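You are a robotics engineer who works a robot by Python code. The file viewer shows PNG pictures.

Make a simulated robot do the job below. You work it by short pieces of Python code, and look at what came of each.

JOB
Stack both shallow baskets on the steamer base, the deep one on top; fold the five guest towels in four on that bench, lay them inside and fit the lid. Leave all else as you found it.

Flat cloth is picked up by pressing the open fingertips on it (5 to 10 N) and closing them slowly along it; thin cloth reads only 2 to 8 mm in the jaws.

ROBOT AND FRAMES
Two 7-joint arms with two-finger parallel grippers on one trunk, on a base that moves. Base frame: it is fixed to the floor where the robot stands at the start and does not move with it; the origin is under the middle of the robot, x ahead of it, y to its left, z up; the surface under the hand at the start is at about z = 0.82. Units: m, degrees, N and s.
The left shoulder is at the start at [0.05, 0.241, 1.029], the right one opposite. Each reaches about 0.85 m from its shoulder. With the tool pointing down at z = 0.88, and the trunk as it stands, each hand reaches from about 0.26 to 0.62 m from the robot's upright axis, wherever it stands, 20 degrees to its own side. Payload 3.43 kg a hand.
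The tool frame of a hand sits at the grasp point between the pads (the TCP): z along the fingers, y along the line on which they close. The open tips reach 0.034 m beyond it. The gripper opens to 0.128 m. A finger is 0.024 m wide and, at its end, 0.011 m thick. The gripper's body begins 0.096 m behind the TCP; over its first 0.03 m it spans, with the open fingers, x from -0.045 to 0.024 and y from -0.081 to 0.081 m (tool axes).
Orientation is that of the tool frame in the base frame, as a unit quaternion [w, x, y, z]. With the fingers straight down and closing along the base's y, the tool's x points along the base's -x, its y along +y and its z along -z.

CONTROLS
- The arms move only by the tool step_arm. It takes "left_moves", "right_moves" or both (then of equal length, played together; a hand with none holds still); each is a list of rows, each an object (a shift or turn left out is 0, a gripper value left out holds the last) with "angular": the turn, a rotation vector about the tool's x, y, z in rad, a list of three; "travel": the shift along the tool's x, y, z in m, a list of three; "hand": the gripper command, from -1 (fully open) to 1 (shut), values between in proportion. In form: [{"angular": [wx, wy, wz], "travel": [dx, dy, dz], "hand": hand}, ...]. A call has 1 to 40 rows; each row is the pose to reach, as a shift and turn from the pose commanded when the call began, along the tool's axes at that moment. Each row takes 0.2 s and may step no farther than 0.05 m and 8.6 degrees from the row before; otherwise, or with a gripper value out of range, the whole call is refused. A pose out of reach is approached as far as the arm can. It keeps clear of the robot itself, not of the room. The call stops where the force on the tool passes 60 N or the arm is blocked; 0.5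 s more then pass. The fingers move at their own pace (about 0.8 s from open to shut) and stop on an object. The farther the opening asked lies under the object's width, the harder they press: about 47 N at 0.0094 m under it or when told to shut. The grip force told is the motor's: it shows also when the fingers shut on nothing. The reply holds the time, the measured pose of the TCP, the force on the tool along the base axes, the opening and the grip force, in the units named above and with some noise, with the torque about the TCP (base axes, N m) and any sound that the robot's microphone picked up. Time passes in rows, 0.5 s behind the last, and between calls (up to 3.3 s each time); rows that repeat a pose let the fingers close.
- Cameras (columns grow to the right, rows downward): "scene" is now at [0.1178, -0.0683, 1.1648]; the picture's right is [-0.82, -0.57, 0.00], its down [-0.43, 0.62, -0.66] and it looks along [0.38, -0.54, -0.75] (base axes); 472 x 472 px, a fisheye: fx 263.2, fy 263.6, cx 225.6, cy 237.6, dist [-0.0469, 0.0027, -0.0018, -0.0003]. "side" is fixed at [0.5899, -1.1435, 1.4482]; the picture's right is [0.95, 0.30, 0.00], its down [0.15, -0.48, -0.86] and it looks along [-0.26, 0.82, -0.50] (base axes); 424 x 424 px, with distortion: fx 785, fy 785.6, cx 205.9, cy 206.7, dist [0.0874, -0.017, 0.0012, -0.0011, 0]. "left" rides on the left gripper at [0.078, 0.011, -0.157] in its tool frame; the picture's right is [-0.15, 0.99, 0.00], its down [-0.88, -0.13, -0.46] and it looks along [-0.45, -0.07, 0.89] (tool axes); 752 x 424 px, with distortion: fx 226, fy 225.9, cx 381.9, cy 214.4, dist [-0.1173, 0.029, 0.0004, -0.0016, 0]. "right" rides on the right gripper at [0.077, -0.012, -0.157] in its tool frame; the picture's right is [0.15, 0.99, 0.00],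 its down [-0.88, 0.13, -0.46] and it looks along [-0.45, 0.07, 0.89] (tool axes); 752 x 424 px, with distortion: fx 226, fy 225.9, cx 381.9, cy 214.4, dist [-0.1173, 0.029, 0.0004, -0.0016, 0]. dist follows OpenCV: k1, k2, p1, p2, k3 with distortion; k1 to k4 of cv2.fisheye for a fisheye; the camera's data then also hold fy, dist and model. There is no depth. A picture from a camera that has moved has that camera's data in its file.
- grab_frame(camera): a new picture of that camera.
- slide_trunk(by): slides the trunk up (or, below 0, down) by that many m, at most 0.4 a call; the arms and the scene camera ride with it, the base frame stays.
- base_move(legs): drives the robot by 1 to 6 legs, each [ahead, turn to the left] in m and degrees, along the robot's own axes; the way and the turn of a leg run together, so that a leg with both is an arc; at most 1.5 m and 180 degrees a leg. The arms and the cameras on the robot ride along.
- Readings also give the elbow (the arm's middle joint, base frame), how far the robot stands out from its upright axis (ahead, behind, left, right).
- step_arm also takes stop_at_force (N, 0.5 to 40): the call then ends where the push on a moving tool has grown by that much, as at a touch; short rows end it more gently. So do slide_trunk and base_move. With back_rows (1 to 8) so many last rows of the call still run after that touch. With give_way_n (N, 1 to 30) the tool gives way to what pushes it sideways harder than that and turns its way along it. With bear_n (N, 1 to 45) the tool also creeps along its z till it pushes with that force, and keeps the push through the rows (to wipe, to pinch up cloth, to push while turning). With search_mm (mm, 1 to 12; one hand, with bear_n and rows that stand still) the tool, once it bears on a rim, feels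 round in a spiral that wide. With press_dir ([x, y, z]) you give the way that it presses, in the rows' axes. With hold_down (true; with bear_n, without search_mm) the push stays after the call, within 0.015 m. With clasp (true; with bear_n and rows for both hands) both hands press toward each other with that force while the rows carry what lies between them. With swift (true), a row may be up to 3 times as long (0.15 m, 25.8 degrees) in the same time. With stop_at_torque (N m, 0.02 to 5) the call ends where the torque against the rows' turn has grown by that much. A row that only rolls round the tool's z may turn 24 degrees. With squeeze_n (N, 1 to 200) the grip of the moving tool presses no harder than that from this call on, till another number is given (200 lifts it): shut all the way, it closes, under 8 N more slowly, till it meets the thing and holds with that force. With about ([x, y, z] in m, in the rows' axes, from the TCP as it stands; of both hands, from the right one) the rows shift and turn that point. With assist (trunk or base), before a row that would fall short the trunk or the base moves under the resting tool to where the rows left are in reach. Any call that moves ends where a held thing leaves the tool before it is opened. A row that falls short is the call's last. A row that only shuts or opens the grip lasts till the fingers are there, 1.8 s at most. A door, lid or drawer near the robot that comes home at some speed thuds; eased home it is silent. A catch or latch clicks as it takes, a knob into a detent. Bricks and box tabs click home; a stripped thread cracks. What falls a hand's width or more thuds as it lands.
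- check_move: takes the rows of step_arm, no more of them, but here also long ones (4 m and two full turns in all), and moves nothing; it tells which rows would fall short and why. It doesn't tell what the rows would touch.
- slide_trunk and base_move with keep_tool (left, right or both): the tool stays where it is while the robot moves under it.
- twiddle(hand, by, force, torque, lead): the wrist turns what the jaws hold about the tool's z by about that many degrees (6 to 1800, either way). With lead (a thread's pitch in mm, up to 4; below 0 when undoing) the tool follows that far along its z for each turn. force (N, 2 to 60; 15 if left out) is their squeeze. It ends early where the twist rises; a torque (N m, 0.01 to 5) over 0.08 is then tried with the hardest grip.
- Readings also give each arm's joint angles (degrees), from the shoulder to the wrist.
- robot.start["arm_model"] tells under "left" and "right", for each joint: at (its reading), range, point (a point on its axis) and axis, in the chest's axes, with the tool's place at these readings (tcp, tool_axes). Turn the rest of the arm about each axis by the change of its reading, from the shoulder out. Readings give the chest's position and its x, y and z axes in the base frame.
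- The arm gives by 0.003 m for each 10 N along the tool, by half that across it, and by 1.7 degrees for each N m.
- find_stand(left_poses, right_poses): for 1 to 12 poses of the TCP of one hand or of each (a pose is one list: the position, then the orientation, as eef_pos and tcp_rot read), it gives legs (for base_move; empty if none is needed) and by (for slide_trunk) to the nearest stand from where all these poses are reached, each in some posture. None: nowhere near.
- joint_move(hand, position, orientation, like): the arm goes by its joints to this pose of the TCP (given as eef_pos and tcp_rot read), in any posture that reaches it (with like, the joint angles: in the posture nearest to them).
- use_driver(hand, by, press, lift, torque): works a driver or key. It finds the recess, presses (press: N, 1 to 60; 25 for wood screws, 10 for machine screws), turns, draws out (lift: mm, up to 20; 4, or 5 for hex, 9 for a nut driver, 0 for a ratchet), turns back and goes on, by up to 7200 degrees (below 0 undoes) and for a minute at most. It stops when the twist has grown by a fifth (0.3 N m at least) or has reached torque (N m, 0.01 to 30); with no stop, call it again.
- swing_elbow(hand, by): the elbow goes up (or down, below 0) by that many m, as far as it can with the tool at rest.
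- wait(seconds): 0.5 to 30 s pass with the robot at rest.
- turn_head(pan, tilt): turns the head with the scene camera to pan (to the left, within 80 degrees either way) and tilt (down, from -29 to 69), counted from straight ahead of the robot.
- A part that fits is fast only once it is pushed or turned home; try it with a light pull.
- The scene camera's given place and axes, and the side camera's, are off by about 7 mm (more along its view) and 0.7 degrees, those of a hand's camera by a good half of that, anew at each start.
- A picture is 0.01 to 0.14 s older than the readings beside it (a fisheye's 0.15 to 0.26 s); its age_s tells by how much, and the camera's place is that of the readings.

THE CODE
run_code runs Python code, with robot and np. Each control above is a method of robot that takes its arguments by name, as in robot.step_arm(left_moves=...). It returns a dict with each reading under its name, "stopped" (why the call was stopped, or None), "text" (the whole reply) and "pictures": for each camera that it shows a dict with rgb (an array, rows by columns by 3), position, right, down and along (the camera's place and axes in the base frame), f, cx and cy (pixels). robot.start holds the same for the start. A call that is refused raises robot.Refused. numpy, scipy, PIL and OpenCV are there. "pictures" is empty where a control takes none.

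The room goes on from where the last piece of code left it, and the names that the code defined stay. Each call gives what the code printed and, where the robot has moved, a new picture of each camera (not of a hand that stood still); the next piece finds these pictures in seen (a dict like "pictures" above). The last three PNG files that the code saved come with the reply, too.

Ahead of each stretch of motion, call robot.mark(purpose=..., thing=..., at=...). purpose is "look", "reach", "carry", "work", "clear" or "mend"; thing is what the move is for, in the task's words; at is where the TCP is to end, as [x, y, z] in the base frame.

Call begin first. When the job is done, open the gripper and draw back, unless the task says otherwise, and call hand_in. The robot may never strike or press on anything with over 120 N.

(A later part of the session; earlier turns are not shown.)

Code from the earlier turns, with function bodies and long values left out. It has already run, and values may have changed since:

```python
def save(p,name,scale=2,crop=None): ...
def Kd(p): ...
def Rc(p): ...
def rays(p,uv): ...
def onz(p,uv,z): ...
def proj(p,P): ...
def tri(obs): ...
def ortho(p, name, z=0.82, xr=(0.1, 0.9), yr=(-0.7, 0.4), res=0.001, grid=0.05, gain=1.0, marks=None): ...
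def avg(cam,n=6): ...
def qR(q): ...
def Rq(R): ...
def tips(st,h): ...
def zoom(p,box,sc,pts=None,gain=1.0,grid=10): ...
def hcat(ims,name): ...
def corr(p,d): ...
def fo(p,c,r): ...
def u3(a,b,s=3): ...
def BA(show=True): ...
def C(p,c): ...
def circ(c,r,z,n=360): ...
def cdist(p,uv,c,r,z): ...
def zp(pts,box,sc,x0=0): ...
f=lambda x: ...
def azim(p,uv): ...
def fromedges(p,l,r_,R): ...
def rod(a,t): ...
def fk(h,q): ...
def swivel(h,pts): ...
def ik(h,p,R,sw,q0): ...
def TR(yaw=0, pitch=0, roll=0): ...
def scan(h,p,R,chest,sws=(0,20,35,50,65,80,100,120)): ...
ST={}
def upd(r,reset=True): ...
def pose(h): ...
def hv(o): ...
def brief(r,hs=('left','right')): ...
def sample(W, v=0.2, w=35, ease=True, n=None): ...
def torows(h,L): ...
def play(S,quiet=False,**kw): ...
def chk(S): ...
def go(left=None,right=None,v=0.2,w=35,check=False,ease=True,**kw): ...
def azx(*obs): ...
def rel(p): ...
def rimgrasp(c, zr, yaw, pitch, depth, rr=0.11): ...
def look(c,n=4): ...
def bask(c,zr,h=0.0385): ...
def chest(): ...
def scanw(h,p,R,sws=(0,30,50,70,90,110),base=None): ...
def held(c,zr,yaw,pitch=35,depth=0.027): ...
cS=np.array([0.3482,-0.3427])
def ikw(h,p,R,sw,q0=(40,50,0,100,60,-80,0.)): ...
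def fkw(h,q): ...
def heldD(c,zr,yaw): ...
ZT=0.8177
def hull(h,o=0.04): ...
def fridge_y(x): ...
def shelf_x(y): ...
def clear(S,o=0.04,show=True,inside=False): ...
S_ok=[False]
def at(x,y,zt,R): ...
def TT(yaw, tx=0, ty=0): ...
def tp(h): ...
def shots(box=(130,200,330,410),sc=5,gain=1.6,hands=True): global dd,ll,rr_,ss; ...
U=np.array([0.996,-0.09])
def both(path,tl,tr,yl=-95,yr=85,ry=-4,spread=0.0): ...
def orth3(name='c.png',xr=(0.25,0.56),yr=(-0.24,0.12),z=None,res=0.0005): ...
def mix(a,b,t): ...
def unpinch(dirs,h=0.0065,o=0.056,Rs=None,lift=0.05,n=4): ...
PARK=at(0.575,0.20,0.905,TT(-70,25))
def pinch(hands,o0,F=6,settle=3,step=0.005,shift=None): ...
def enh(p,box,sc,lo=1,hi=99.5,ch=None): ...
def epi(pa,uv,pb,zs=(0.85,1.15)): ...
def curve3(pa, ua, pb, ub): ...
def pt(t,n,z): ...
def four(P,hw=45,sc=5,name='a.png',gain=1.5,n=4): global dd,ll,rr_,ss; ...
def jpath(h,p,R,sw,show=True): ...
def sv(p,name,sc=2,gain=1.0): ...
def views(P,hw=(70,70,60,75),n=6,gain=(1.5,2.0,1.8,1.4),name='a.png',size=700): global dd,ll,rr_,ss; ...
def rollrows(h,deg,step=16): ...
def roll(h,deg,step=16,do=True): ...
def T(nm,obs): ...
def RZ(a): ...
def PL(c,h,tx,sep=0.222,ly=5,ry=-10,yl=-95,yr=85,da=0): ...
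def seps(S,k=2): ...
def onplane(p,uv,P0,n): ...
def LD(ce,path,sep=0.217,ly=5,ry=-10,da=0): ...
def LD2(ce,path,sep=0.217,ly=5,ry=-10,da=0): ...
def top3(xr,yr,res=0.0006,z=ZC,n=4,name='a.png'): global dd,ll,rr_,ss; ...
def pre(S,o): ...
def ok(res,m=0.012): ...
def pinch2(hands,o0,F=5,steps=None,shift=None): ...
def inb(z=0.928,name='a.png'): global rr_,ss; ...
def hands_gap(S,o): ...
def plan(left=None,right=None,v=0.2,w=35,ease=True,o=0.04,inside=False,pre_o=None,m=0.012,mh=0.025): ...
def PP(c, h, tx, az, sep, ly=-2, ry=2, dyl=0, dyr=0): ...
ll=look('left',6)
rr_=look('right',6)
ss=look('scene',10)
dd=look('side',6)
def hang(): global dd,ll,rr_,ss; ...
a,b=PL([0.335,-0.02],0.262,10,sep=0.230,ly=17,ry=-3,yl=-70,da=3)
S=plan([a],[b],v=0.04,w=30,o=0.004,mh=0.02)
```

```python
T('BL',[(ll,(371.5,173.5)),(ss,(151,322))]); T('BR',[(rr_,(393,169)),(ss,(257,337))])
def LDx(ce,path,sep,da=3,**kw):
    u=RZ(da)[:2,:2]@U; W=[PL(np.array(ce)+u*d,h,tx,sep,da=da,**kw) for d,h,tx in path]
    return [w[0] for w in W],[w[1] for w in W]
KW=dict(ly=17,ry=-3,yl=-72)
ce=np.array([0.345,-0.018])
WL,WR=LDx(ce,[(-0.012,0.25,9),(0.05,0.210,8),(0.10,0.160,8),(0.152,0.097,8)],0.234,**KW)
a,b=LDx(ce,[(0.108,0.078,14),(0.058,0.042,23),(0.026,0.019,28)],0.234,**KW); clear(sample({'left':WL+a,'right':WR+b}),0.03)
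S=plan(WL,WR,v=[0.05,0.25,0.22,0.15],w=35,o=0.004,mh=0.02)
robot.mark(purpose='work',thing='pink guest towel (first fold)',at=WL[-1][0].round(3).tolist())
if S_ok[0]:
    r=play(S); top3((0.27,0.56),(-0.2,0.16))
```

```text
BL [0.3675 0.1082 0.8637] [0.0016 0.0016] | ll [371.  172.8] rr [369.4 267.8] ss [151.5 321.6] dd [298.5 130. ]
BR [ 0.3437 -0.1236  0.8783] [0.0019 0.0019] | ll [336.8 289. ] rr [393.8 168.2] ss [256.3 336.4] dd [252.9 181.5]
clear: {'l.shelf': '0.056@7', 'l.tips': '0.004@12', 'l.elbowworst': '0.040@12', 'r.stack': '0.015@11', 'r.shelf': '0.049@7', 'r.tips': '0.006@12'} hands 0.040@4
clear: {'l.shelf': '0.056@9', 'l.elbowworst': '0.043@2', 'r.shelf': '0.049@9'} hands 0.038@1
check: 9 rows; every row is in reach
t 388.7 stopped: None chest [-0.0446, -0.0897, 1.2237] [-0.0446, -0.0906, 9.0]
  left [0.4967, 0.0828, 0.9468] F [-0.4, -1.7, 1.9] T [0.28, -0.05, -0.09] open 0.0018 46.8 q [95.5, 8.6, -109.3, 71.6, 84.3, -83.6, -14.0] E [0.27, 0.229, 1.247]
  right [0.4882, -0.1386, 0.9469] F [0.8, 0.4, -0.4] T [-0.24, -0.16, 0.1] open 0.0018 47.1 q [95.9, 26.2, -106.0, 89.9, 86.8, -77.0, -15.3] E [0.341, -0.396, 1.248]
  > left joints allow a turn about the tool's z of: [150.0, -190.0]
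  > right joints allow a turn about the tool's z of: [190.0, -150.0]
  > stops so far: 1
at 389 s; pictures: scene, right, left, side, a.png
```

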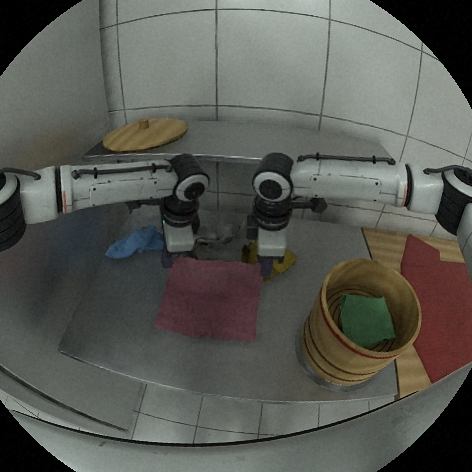

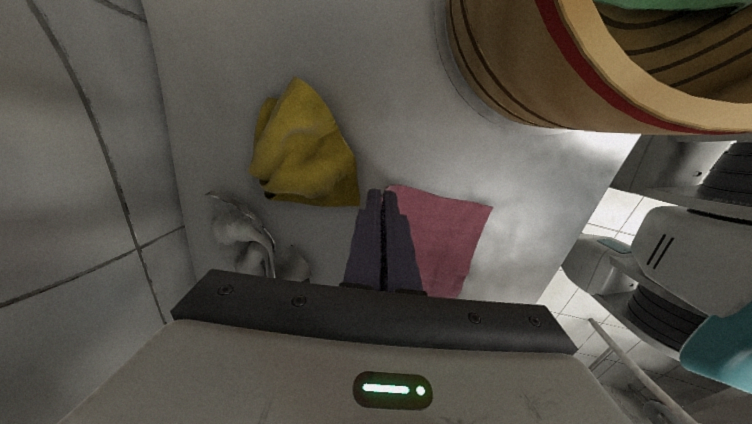

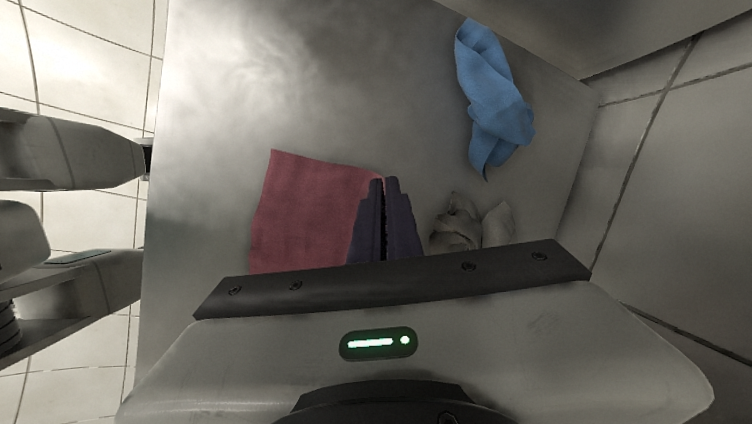

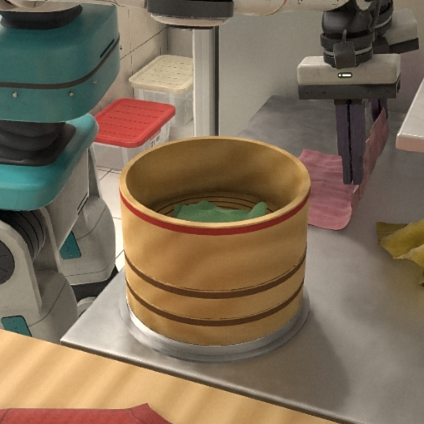

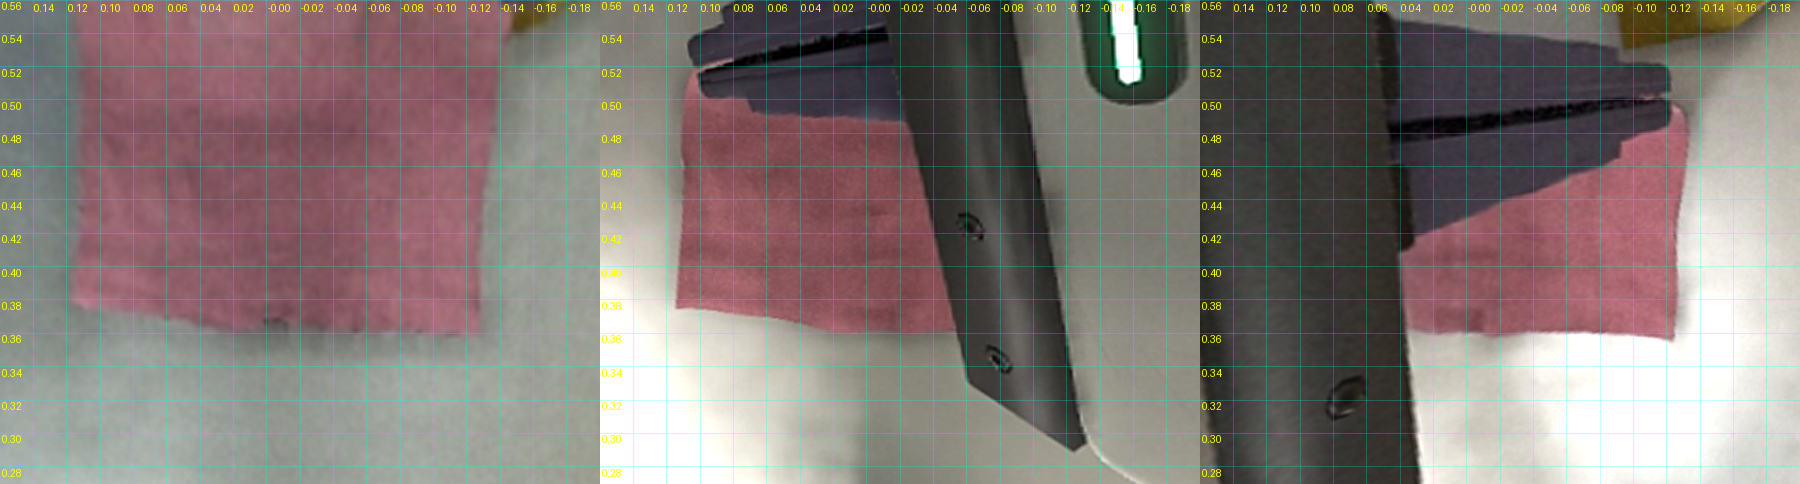

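```python
ce=np.array([0.3655,-0.005]); KW=dict(ly=15,ry=-4,yl=-80)
WL,WR=LDx(ce,[(0.100,0.078,14),(0.052,0.042,23),(0.024,0.018,28)],0.233,da=0.6,**KW)
S=plan(WL,WR,v=0.09,w=35,o=0.004,mh=0.02)
if S_ok[0]:
    r=play(S); top3((0.29,0.53),(-0.2,0.16))
```

```text
clear: {'l.tips': '0.010@10', 'l.elbowworst': '0.028@10', 'r.stack': '0.021@10', 'r.tips': '0.011@10'} hands 0.041@1
check: 10 rows; every row is in reach
t 391.6 stopped: None chest [-0.0445, -0.0898, 1.224] [-0.0446, -0.0906, 9.0]
  left [0.3831, 0.1017, 0.865] F [-1.8, -0.9, 0.5] T [0.17, -0.14, -0.18] open 0.0018 47.3 q [90.9, 22.2, -122.9, 115.0, 46.6, -77.5, 18.9] E [0.244, 0.3, 1.218]
  right [0.3639, -0.1207, 0.8641] F [-0.2, -1.3, -2.7] T [0.53, -0.35, 0.25] open 0.0018 46.8 q [88.0, 18.8, -119.7, 120.3, 48.0, -81.8, 35.6] E [0.348, -0.359, 1.204]
  > left joints allow a turn about the tool's z of: [210.0, -230.0]
  > right joints allow a turn about the tool's z of: [210.0, -230.0]
  > stops so far: 1
at 392 s; pictures: scene, right, left, side, a.png
```

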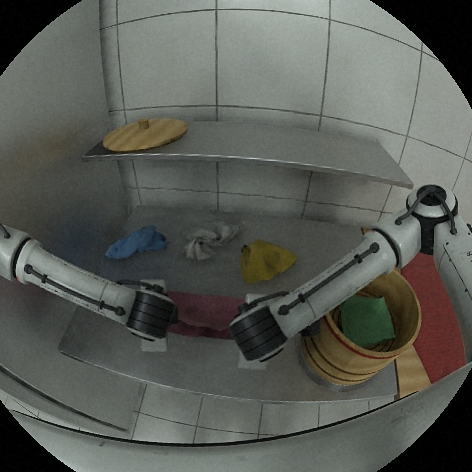

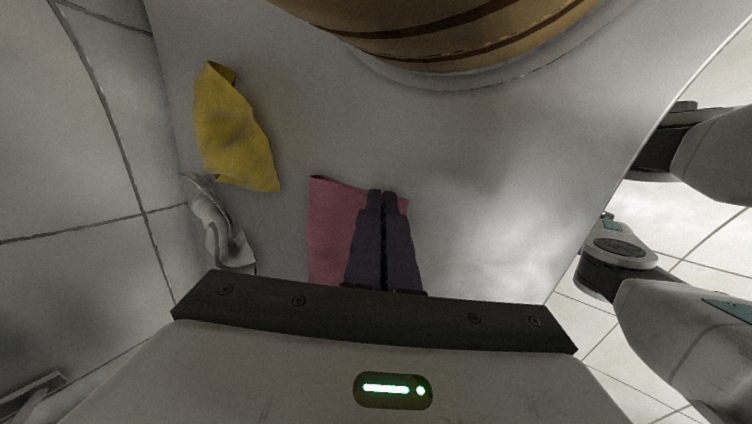

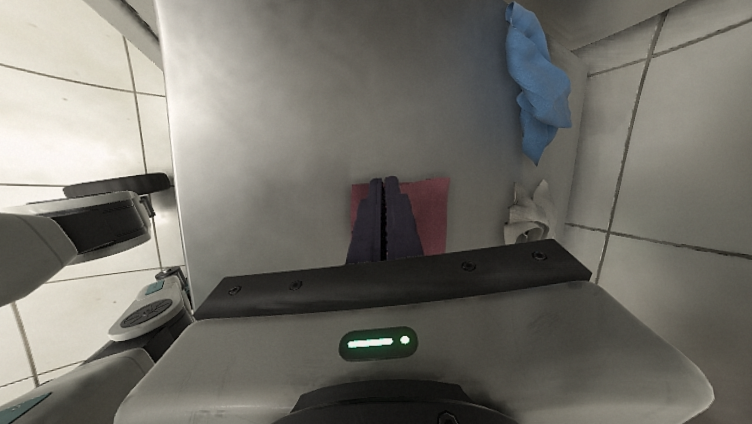

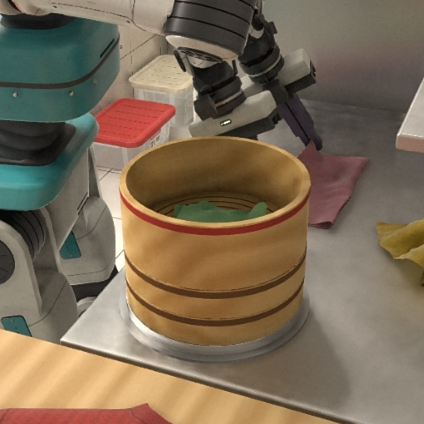

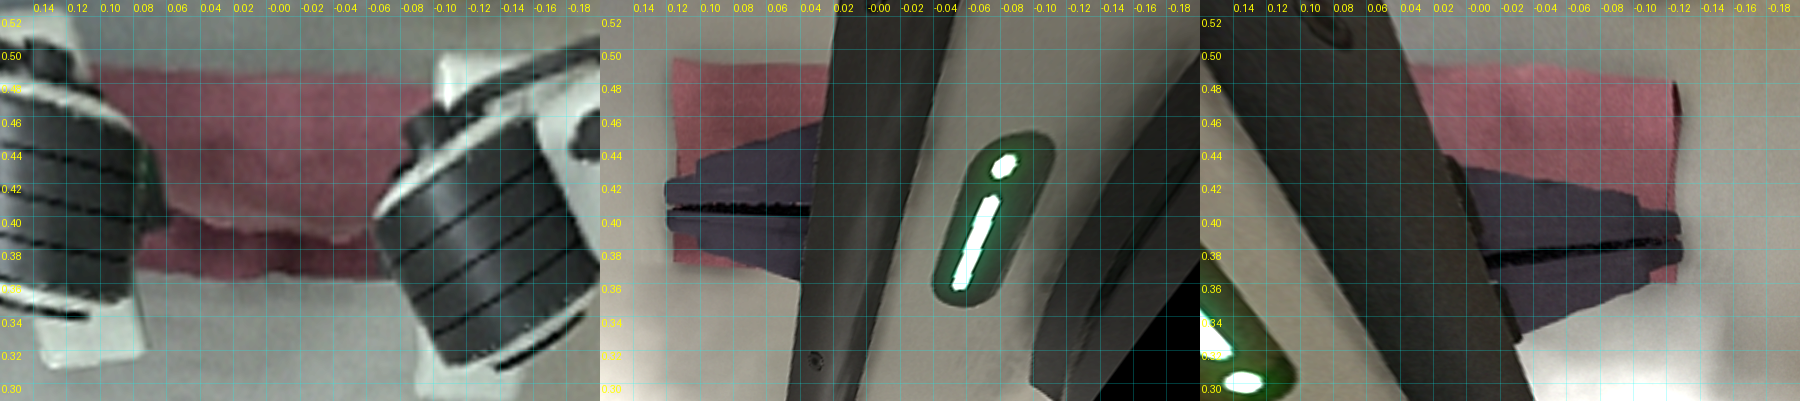

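```python
a,b=LDx(ce,[(0.0,0.020,24),(-0.002,0.05,18)],0.233,da=0.6,**KW)
WL=[a[0],a[1],at(0.45,0.125,0.915,TT(-78,8,6)),at(0.52,0.175,0.92,TT(-74,15)),PARK]
WR=[b[0],b[1],at(0.385,-0.09,0.895,TT(60,8,-2))+(0.074,),at(0.415,-0.04,0.895,TT(28,3)),at(0.428,-0.005,0.87,TR(-3,0))]
S=plan(WL,WR,v=[0.05,0.1,0.15,0.15,0.15],w=38,o=0.03,pre_o=0.03,mh=0.02)
robot.mark(purpose='reach',thing='pink guest towel (middle, for the second fold)',at=WR[-1][0].round(3).tolist())
if S_ok[0]:
    r=play(S); top3((0.29,0.53),(-0.2,0.16))
```

```text
clear: {'l.shelf': '0.054@18', 'l.tips': '0.003@1', 'l.elbowworst': '0.009@16', 'r.stack': '0.021@1', 'r.tips': '0.005@1'} hands 0.047@5
check: 18 rows; every row is in reach
t 396.3 stopped: None chest [-0.0446, -0.0898, 1.2238] [-0.0446, -0.0906, 9.0]
  left [0.5611, 0.2001, 0.9372] F [-2.3, -1.1, -0.5] T [0.23, -0.42, -0.02] open 0.0299 0.1 q [92.8, 33.2, -108.2, 77.8, 78.8, -54.6, -28.3] E [0.213, 0.349, 1.231]
  right [0.4278, -0.0045, 0.9033] F [-0.9, -0.3, -0.6] T [0.14, -0.32, 0.14] open 0.0736 0.0 q [84.2, 6.3, -97.7, 75.1, 86.8, -80.7, 80.9] E [0.348, -0.289, 1.19]
  > left joints allow a turn about the tool's z of: [140.0, -200.0]
  > right joints allow a turn about the tool's z of: [90.0, -250.0]
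  > stops so far: 1
at 396 s; pictures: scene, right, left, side, a.png
```

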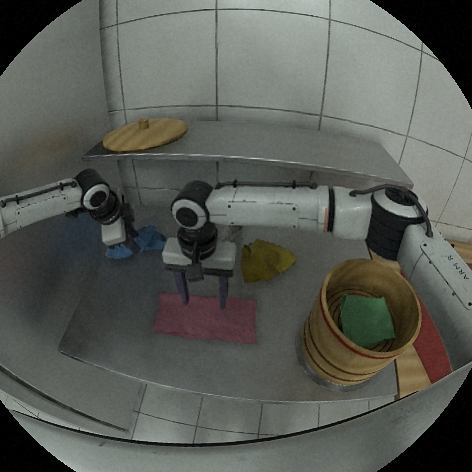

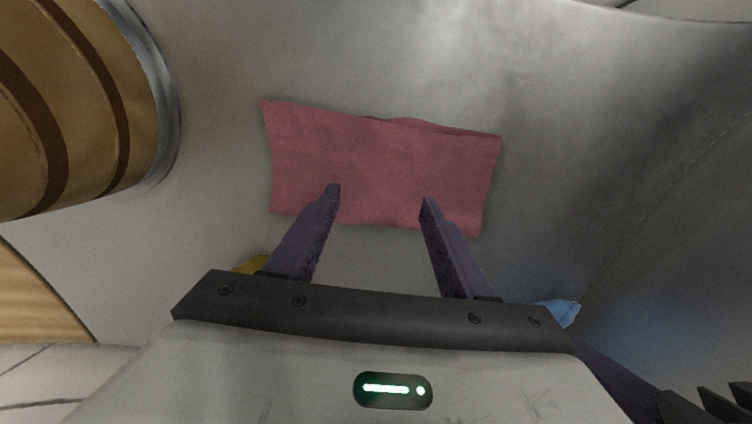

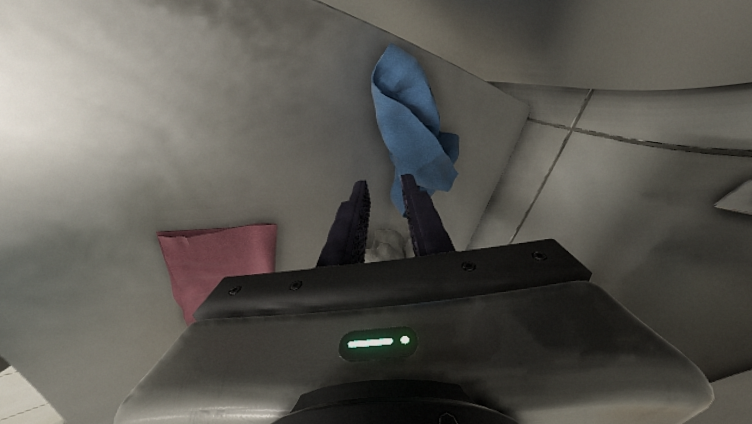

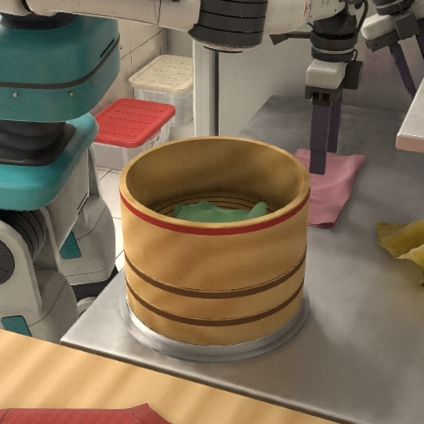

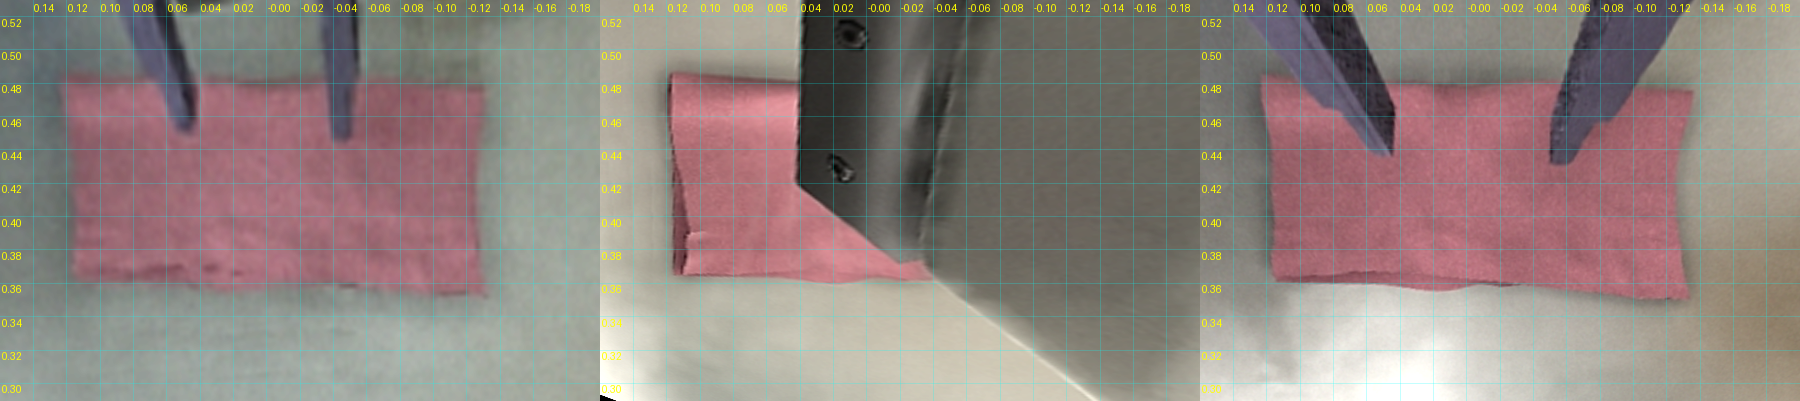

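```python
cx,cy,az=0.417,-0.006,-2.3
S=sample({'right':[at(cx,cy,0.8235,TR(az,0))+(0.074,)]},0.08); r=play(S,quiet=True)
robot.mark(purpose='work',thing='pink guest towel (second fold)',at=[cx,0.06,0.97])
r=pinch2(['right'],0.074,F=6); print(tp('right'))
if ST['right_opening']>0.002:
    S=sample({'right':[at(cx,cy,0.862,TR(az,0))]},0.08); r=play(S)
top3((0.32,0.52),(-0.14,0.13),res=0.00045)
```

```text
t 404.7 stopped: None chest [-0.045, -0.0898, 1.2242] [-0.0446, -0.0906, 9.0]
  right [0.4149, -0.0052, 0.8559] F [2.0, 1.0, 6.1] T [0.09, -0.01, 0.16] open 0.0035 19.7 q [80.1, 6.1, -101.1, 75.6, 83.4, -75.5, 82.0] E [0.344, -0.289, 1.167]
  > right joints allow a turn about the tool's z of: [90.0, -250.0]
  > stops so far: 1
pinch took 7.3
[ 0.41490387 -0.00499608  0.82190061]
t 405.9 stopped: None chest [-0.0446, -0.0898, 1.2242] [-0.0446, -0.0906, 9.0]
  right [0.417, -0.0065, 0.8952] F [-0.4, 0.5, -2.7] T [0.16, -0.08, 0.05] open 0.0035 20.1 q [83.5, 7.0, -98.4, 77.7, 85.7, -80.0, 82.4] E [0.348, -0.293, 1.186]
  > right joints allow a turn about the tool's z of: [90.0, -250.0]
  > stops so far: 1
at 406 s; pictures: scene, right, side, a.png
```

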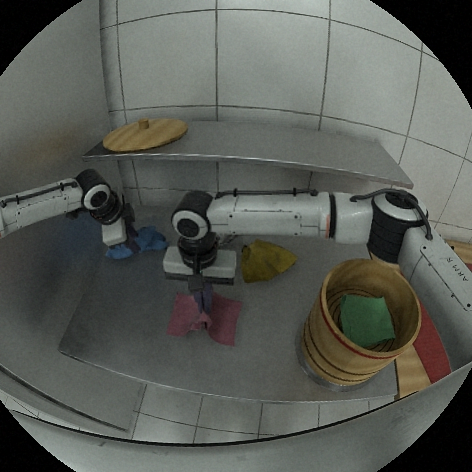

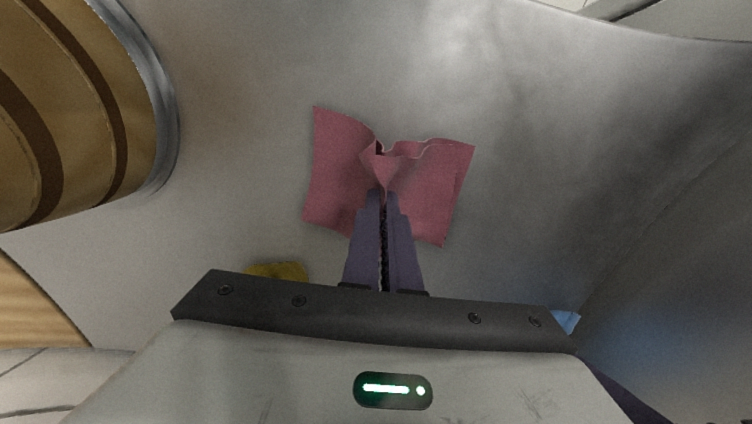

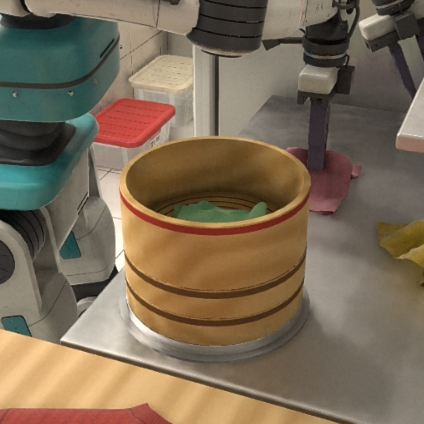

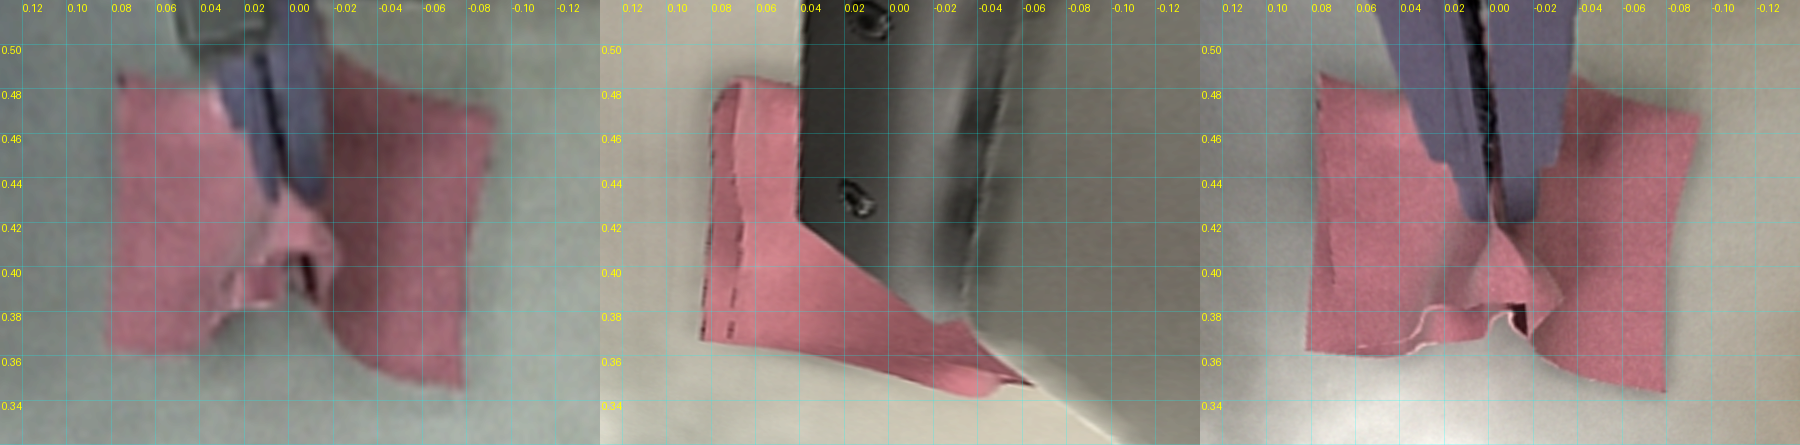

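```python
WR=[at(cx,cy+0.035,0.92,TT(-1,0,10)),at(cx,0.066,ZT+0.128,TT(0,0,20))]
S=plan(None,WR,v=0.11,w=30,o=0.01)
if S_ok[0]:
    r=play(S,quiet=True); dd1=look('side',2); rr1=look('right',2)
    WR=[at(cx,0.038,ZT+0.104,TT(0,0,24)),at(cx,-0.012,ZT+0.060,TT(0,0,26)),at(cx,-0.054,ZT+0.019,TT(0,0,26))]
    S=plan(None,WR,v=0.16,w=30,o=0.036)
    if S_ok[0]:
        r=play(S); top3((0.32,0.52),(-0.12,0.11),res=0.0004)
        hcat([zoom(dd1,(270,70,380,190),6,None,1.5),zoom(rr1,(320,100,440,240),5,None,2.0)],'b.png')
```

```text
clear: {'r.tips': '0.057@1'} hands 0.064@6
check: 6 rows; every row is in reach
clear: {'r.stack': '0.026@7', 'r.tips': '0.006@7'} hands 0.074@1
check: 7 rows; every row is in reach
t 409.5 stopped: None chest [-0.0445, -0.0897, 1.2237] [-0.0446, -0.0906, 9.0]
  right [0.4165, -0.0692, 0.8662] F [1.9, -0.2, -1.0] T [0.03, 0.07, 0.35] open 0.0035 19.9 q [71.4, 35.7, -91.9, 98.2, 81.9, -55.5, 69.5] E [0.312, -0.446, 1.139]
  > right joints allow a turn about the tool's z of: [100.0, -240.0]
  > stops so far: 1
at 410 s; pictures: scene, right, side, a.png, b.png
```

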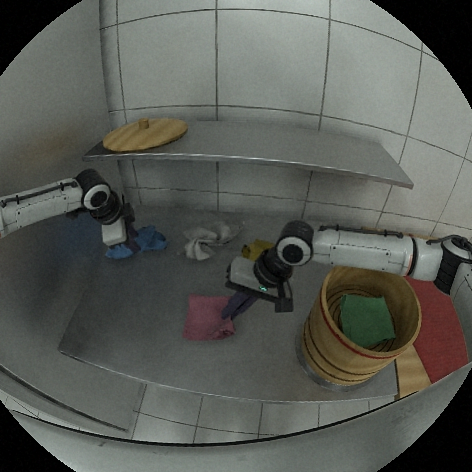

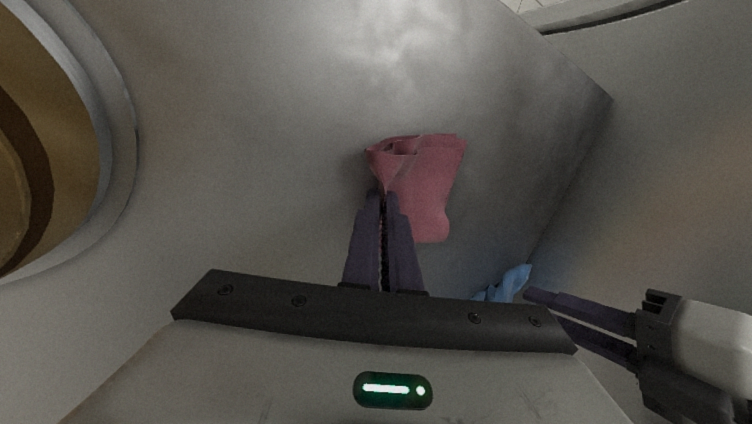

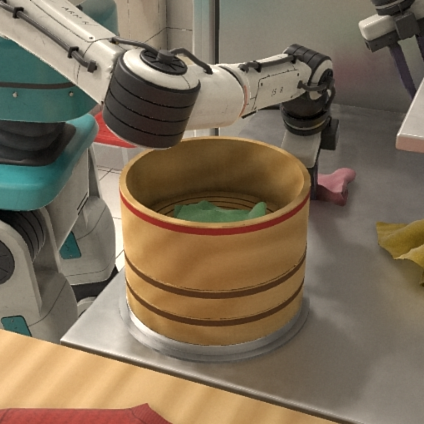

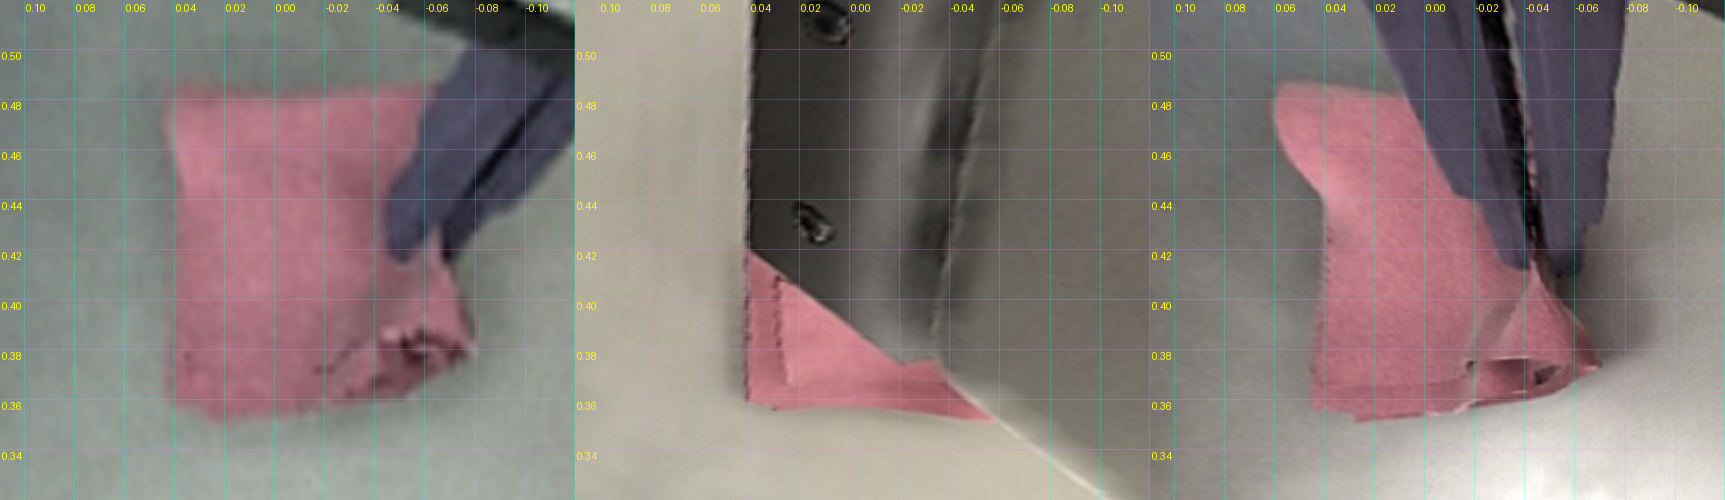

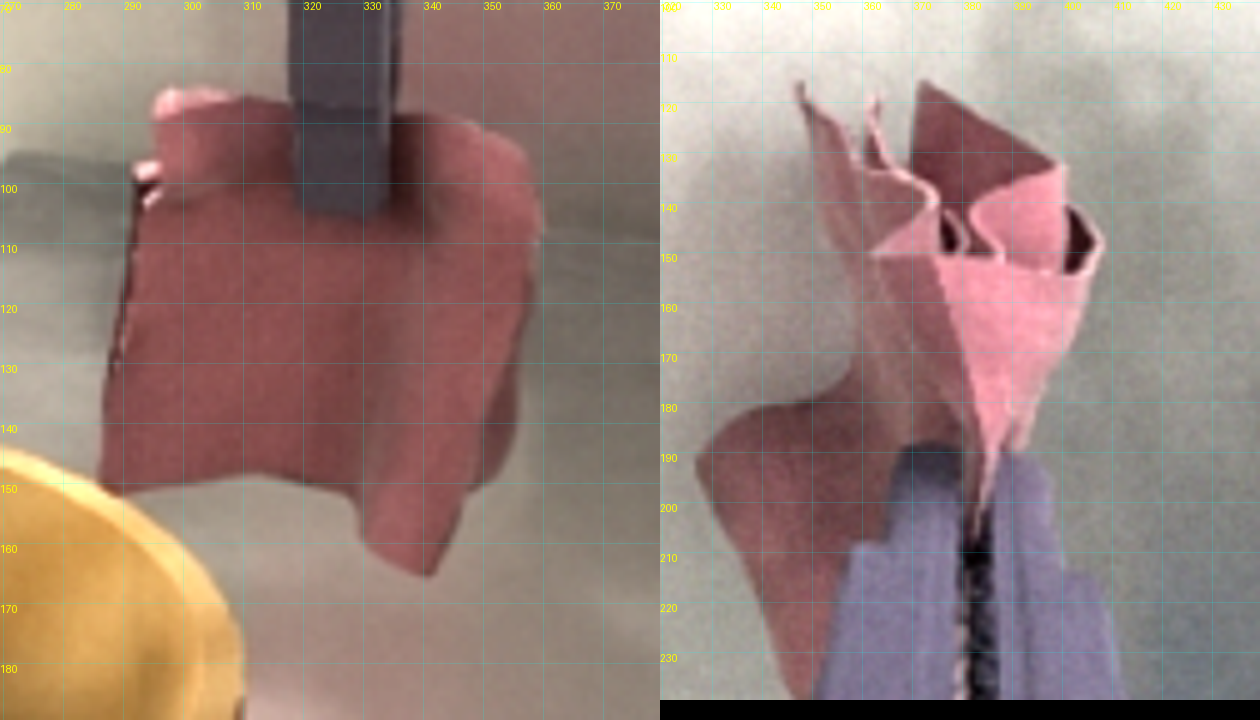

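```python
WR=[at(cx,-0.060,ZT+0.024,TT(0,0,13))+(0.054,),at(cx,-0.062,ZT+0.03,TT(0,0,0))]
S=plan(None,WR,v=0.06,w=30,o=0.036,pre_o=0.04)
robot.mark(purpose='clear',thing='pink guest towel (folded)',at=WR[-1][0].round(3).tolist())
if S_ok[0]:
    r=play(S); top3((0.32,0.52),(-0.12,0.11),res=0.0004)
    hcat([zoom(ss,(170,280,260,355),8,None,2.6),zoom(dd,(295,150,365,230),7.5,None,1.7)],'b.png')
```

```text
clear: {'r.stack': '0.026@1', 'r.tips': '0.005@2'} hands 0.126@7
check: 7 rows; every row is in reach
t 412.3 stopped: None chest [-0.0446, -0.0897, 1.2237] [-0.0446, -0.0906, 9.0]
  right [0.4173, -0.0623, 0.8811] F [-0.3, -0.7, -1.1] T [-0.05, -0.39, -0.02] open 0.0545 0.1 q [81.6, 16.8, -98.2, 86.7, 82.6, -79.6, 80.0] E [0.347, -0.346, 1.177]
  > right joints allow a turn about the tool's z of: [90.0, -250.0]
  > stops so far: 1
at 412 s; pictures: scene, right, side, a.png, b.png
```

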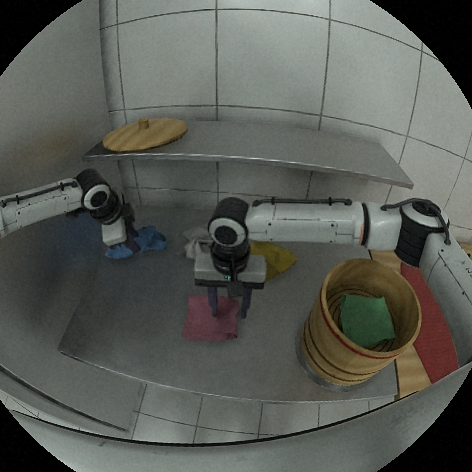

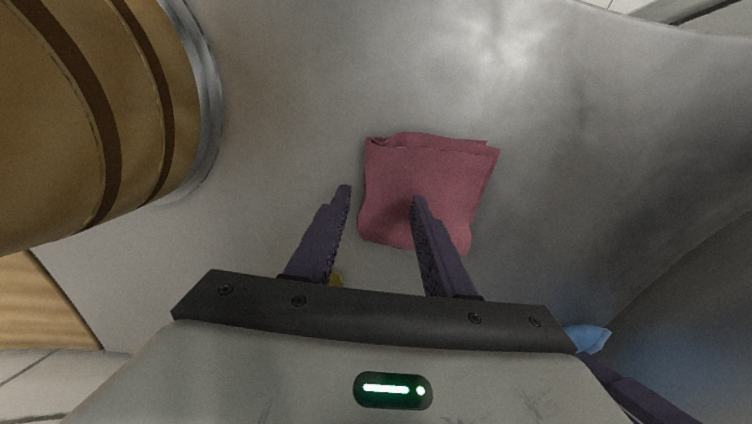

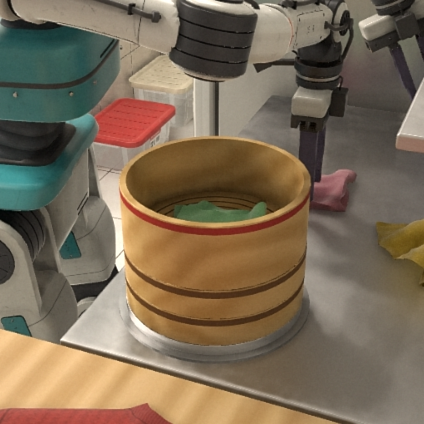

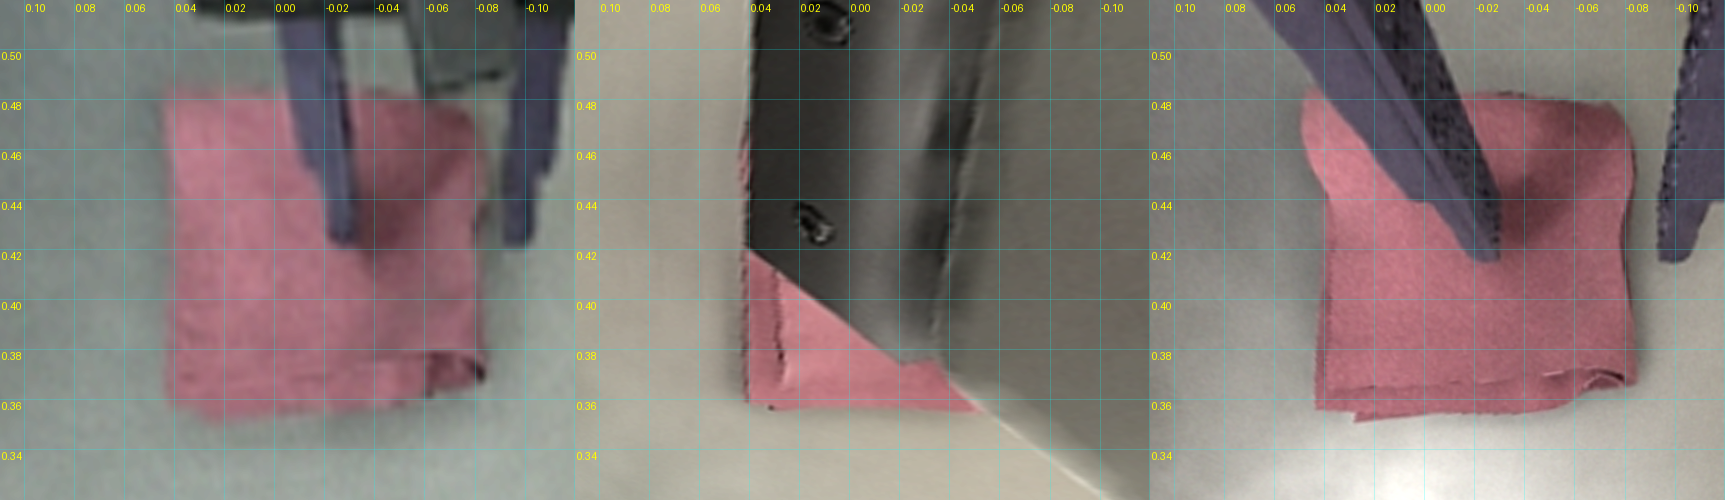

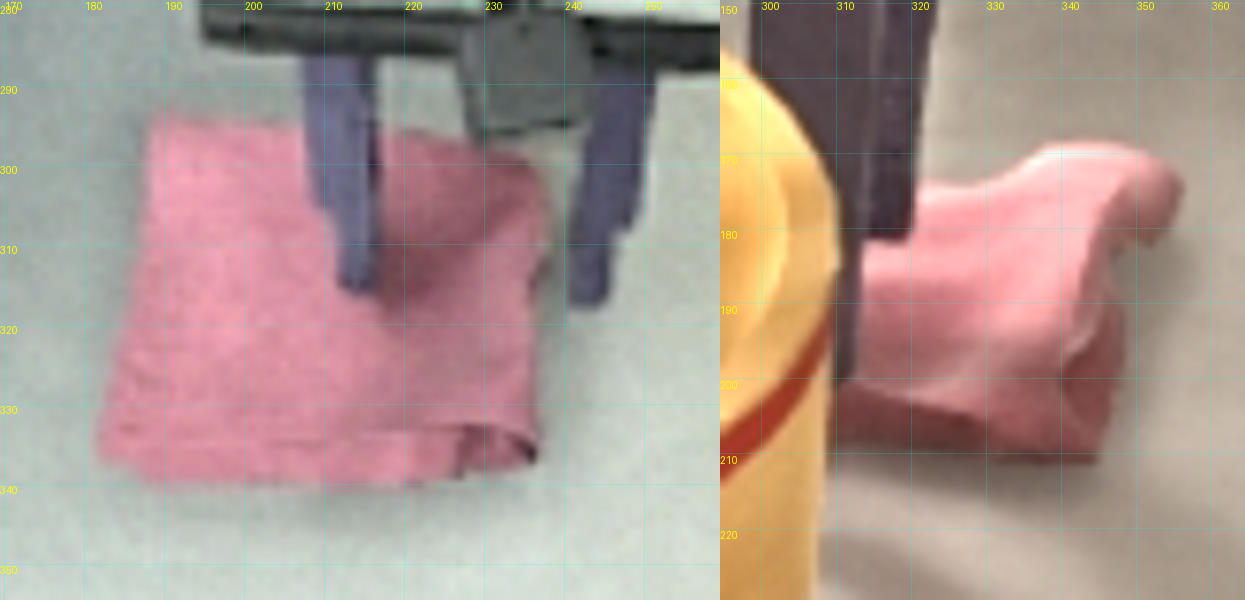

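```python
robot.mark(purpose='reach',thing='pink guest towel (folded)',at=[0.418,-0.061,0.856])
S=sample({'right':[at(0.419,-0.061,0.8245,TR(0,0))]},0.06); r=play(S,quiet=True)
r=pinch2(['right'],0.054,F=5); print(tp('right'))
x0,y0=cS
WR=[at(0.419,-0.045,0.90,TR(0,0)),at(0.41,-0.07,1.03,TR(20,0)),at(0.375,-0.17,1.125,TT(55,3)),at(x0-0.04,y0,1.125,TT(88,0))]
S=plan(None,WR,v=0.18,w=35,o=0.01)
robot.mark(purpose='carry',thing='pink guest towel (folded) to the deep basket',at=[x0+0.04,y0,0.985])
if S_ok[0] and ST['right_opening']>0.002:
    r=play(S); views([x0-0.04,y0,1.07],hw=(60,110,70,80))
```

```text
t 421.2 stopped: None chest [-0.0451, -0.0898, 1.2238] [-0.0446, -0.0906, 9.0]
  right [0.4177, -0.0606, 0.8572] F [0.3, 0.8, 4.8] T [0.22, -0.1, -0.09] open 0.0048 29.5 q [78.9, 16.2, -98.9, 84.9, 80.4, -77.3, 78.8] E [0.344, -0.343, 1.1619]
  > right joints allow a turn about the tool's z of: [90.0, -250.0]
  > stops so far: 1
pinch took 7.9
[ 0.417564   -0.06060027  0.82320027]
clear: {'r.tips': '0.024@1'} hands 0.109@3
check: 18 rows; every row is in reach
  ! right off by 0.0029 0.5
t 425.3 stopped: None chest [-0.0445, -0.0897, 1.2239] [-0.0446, -0.0906, 9.0]
  right [0.3056, -0.3419, 1.158] F [0.2, 0.9, -0.5] T [-0.07, -0.03, 0.01] open 0.0044 47.3 q [107.8, 71.1, -72.4, 125.5, 116.2, -113.9, -18.3] E [0.193, -0.588, 1.266]
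  > right joints allow a turn about the tool's z of: [190.0, -150.0]
  > stops so far: 1
at 425 s; pictures: scene, right, side, a.png
```

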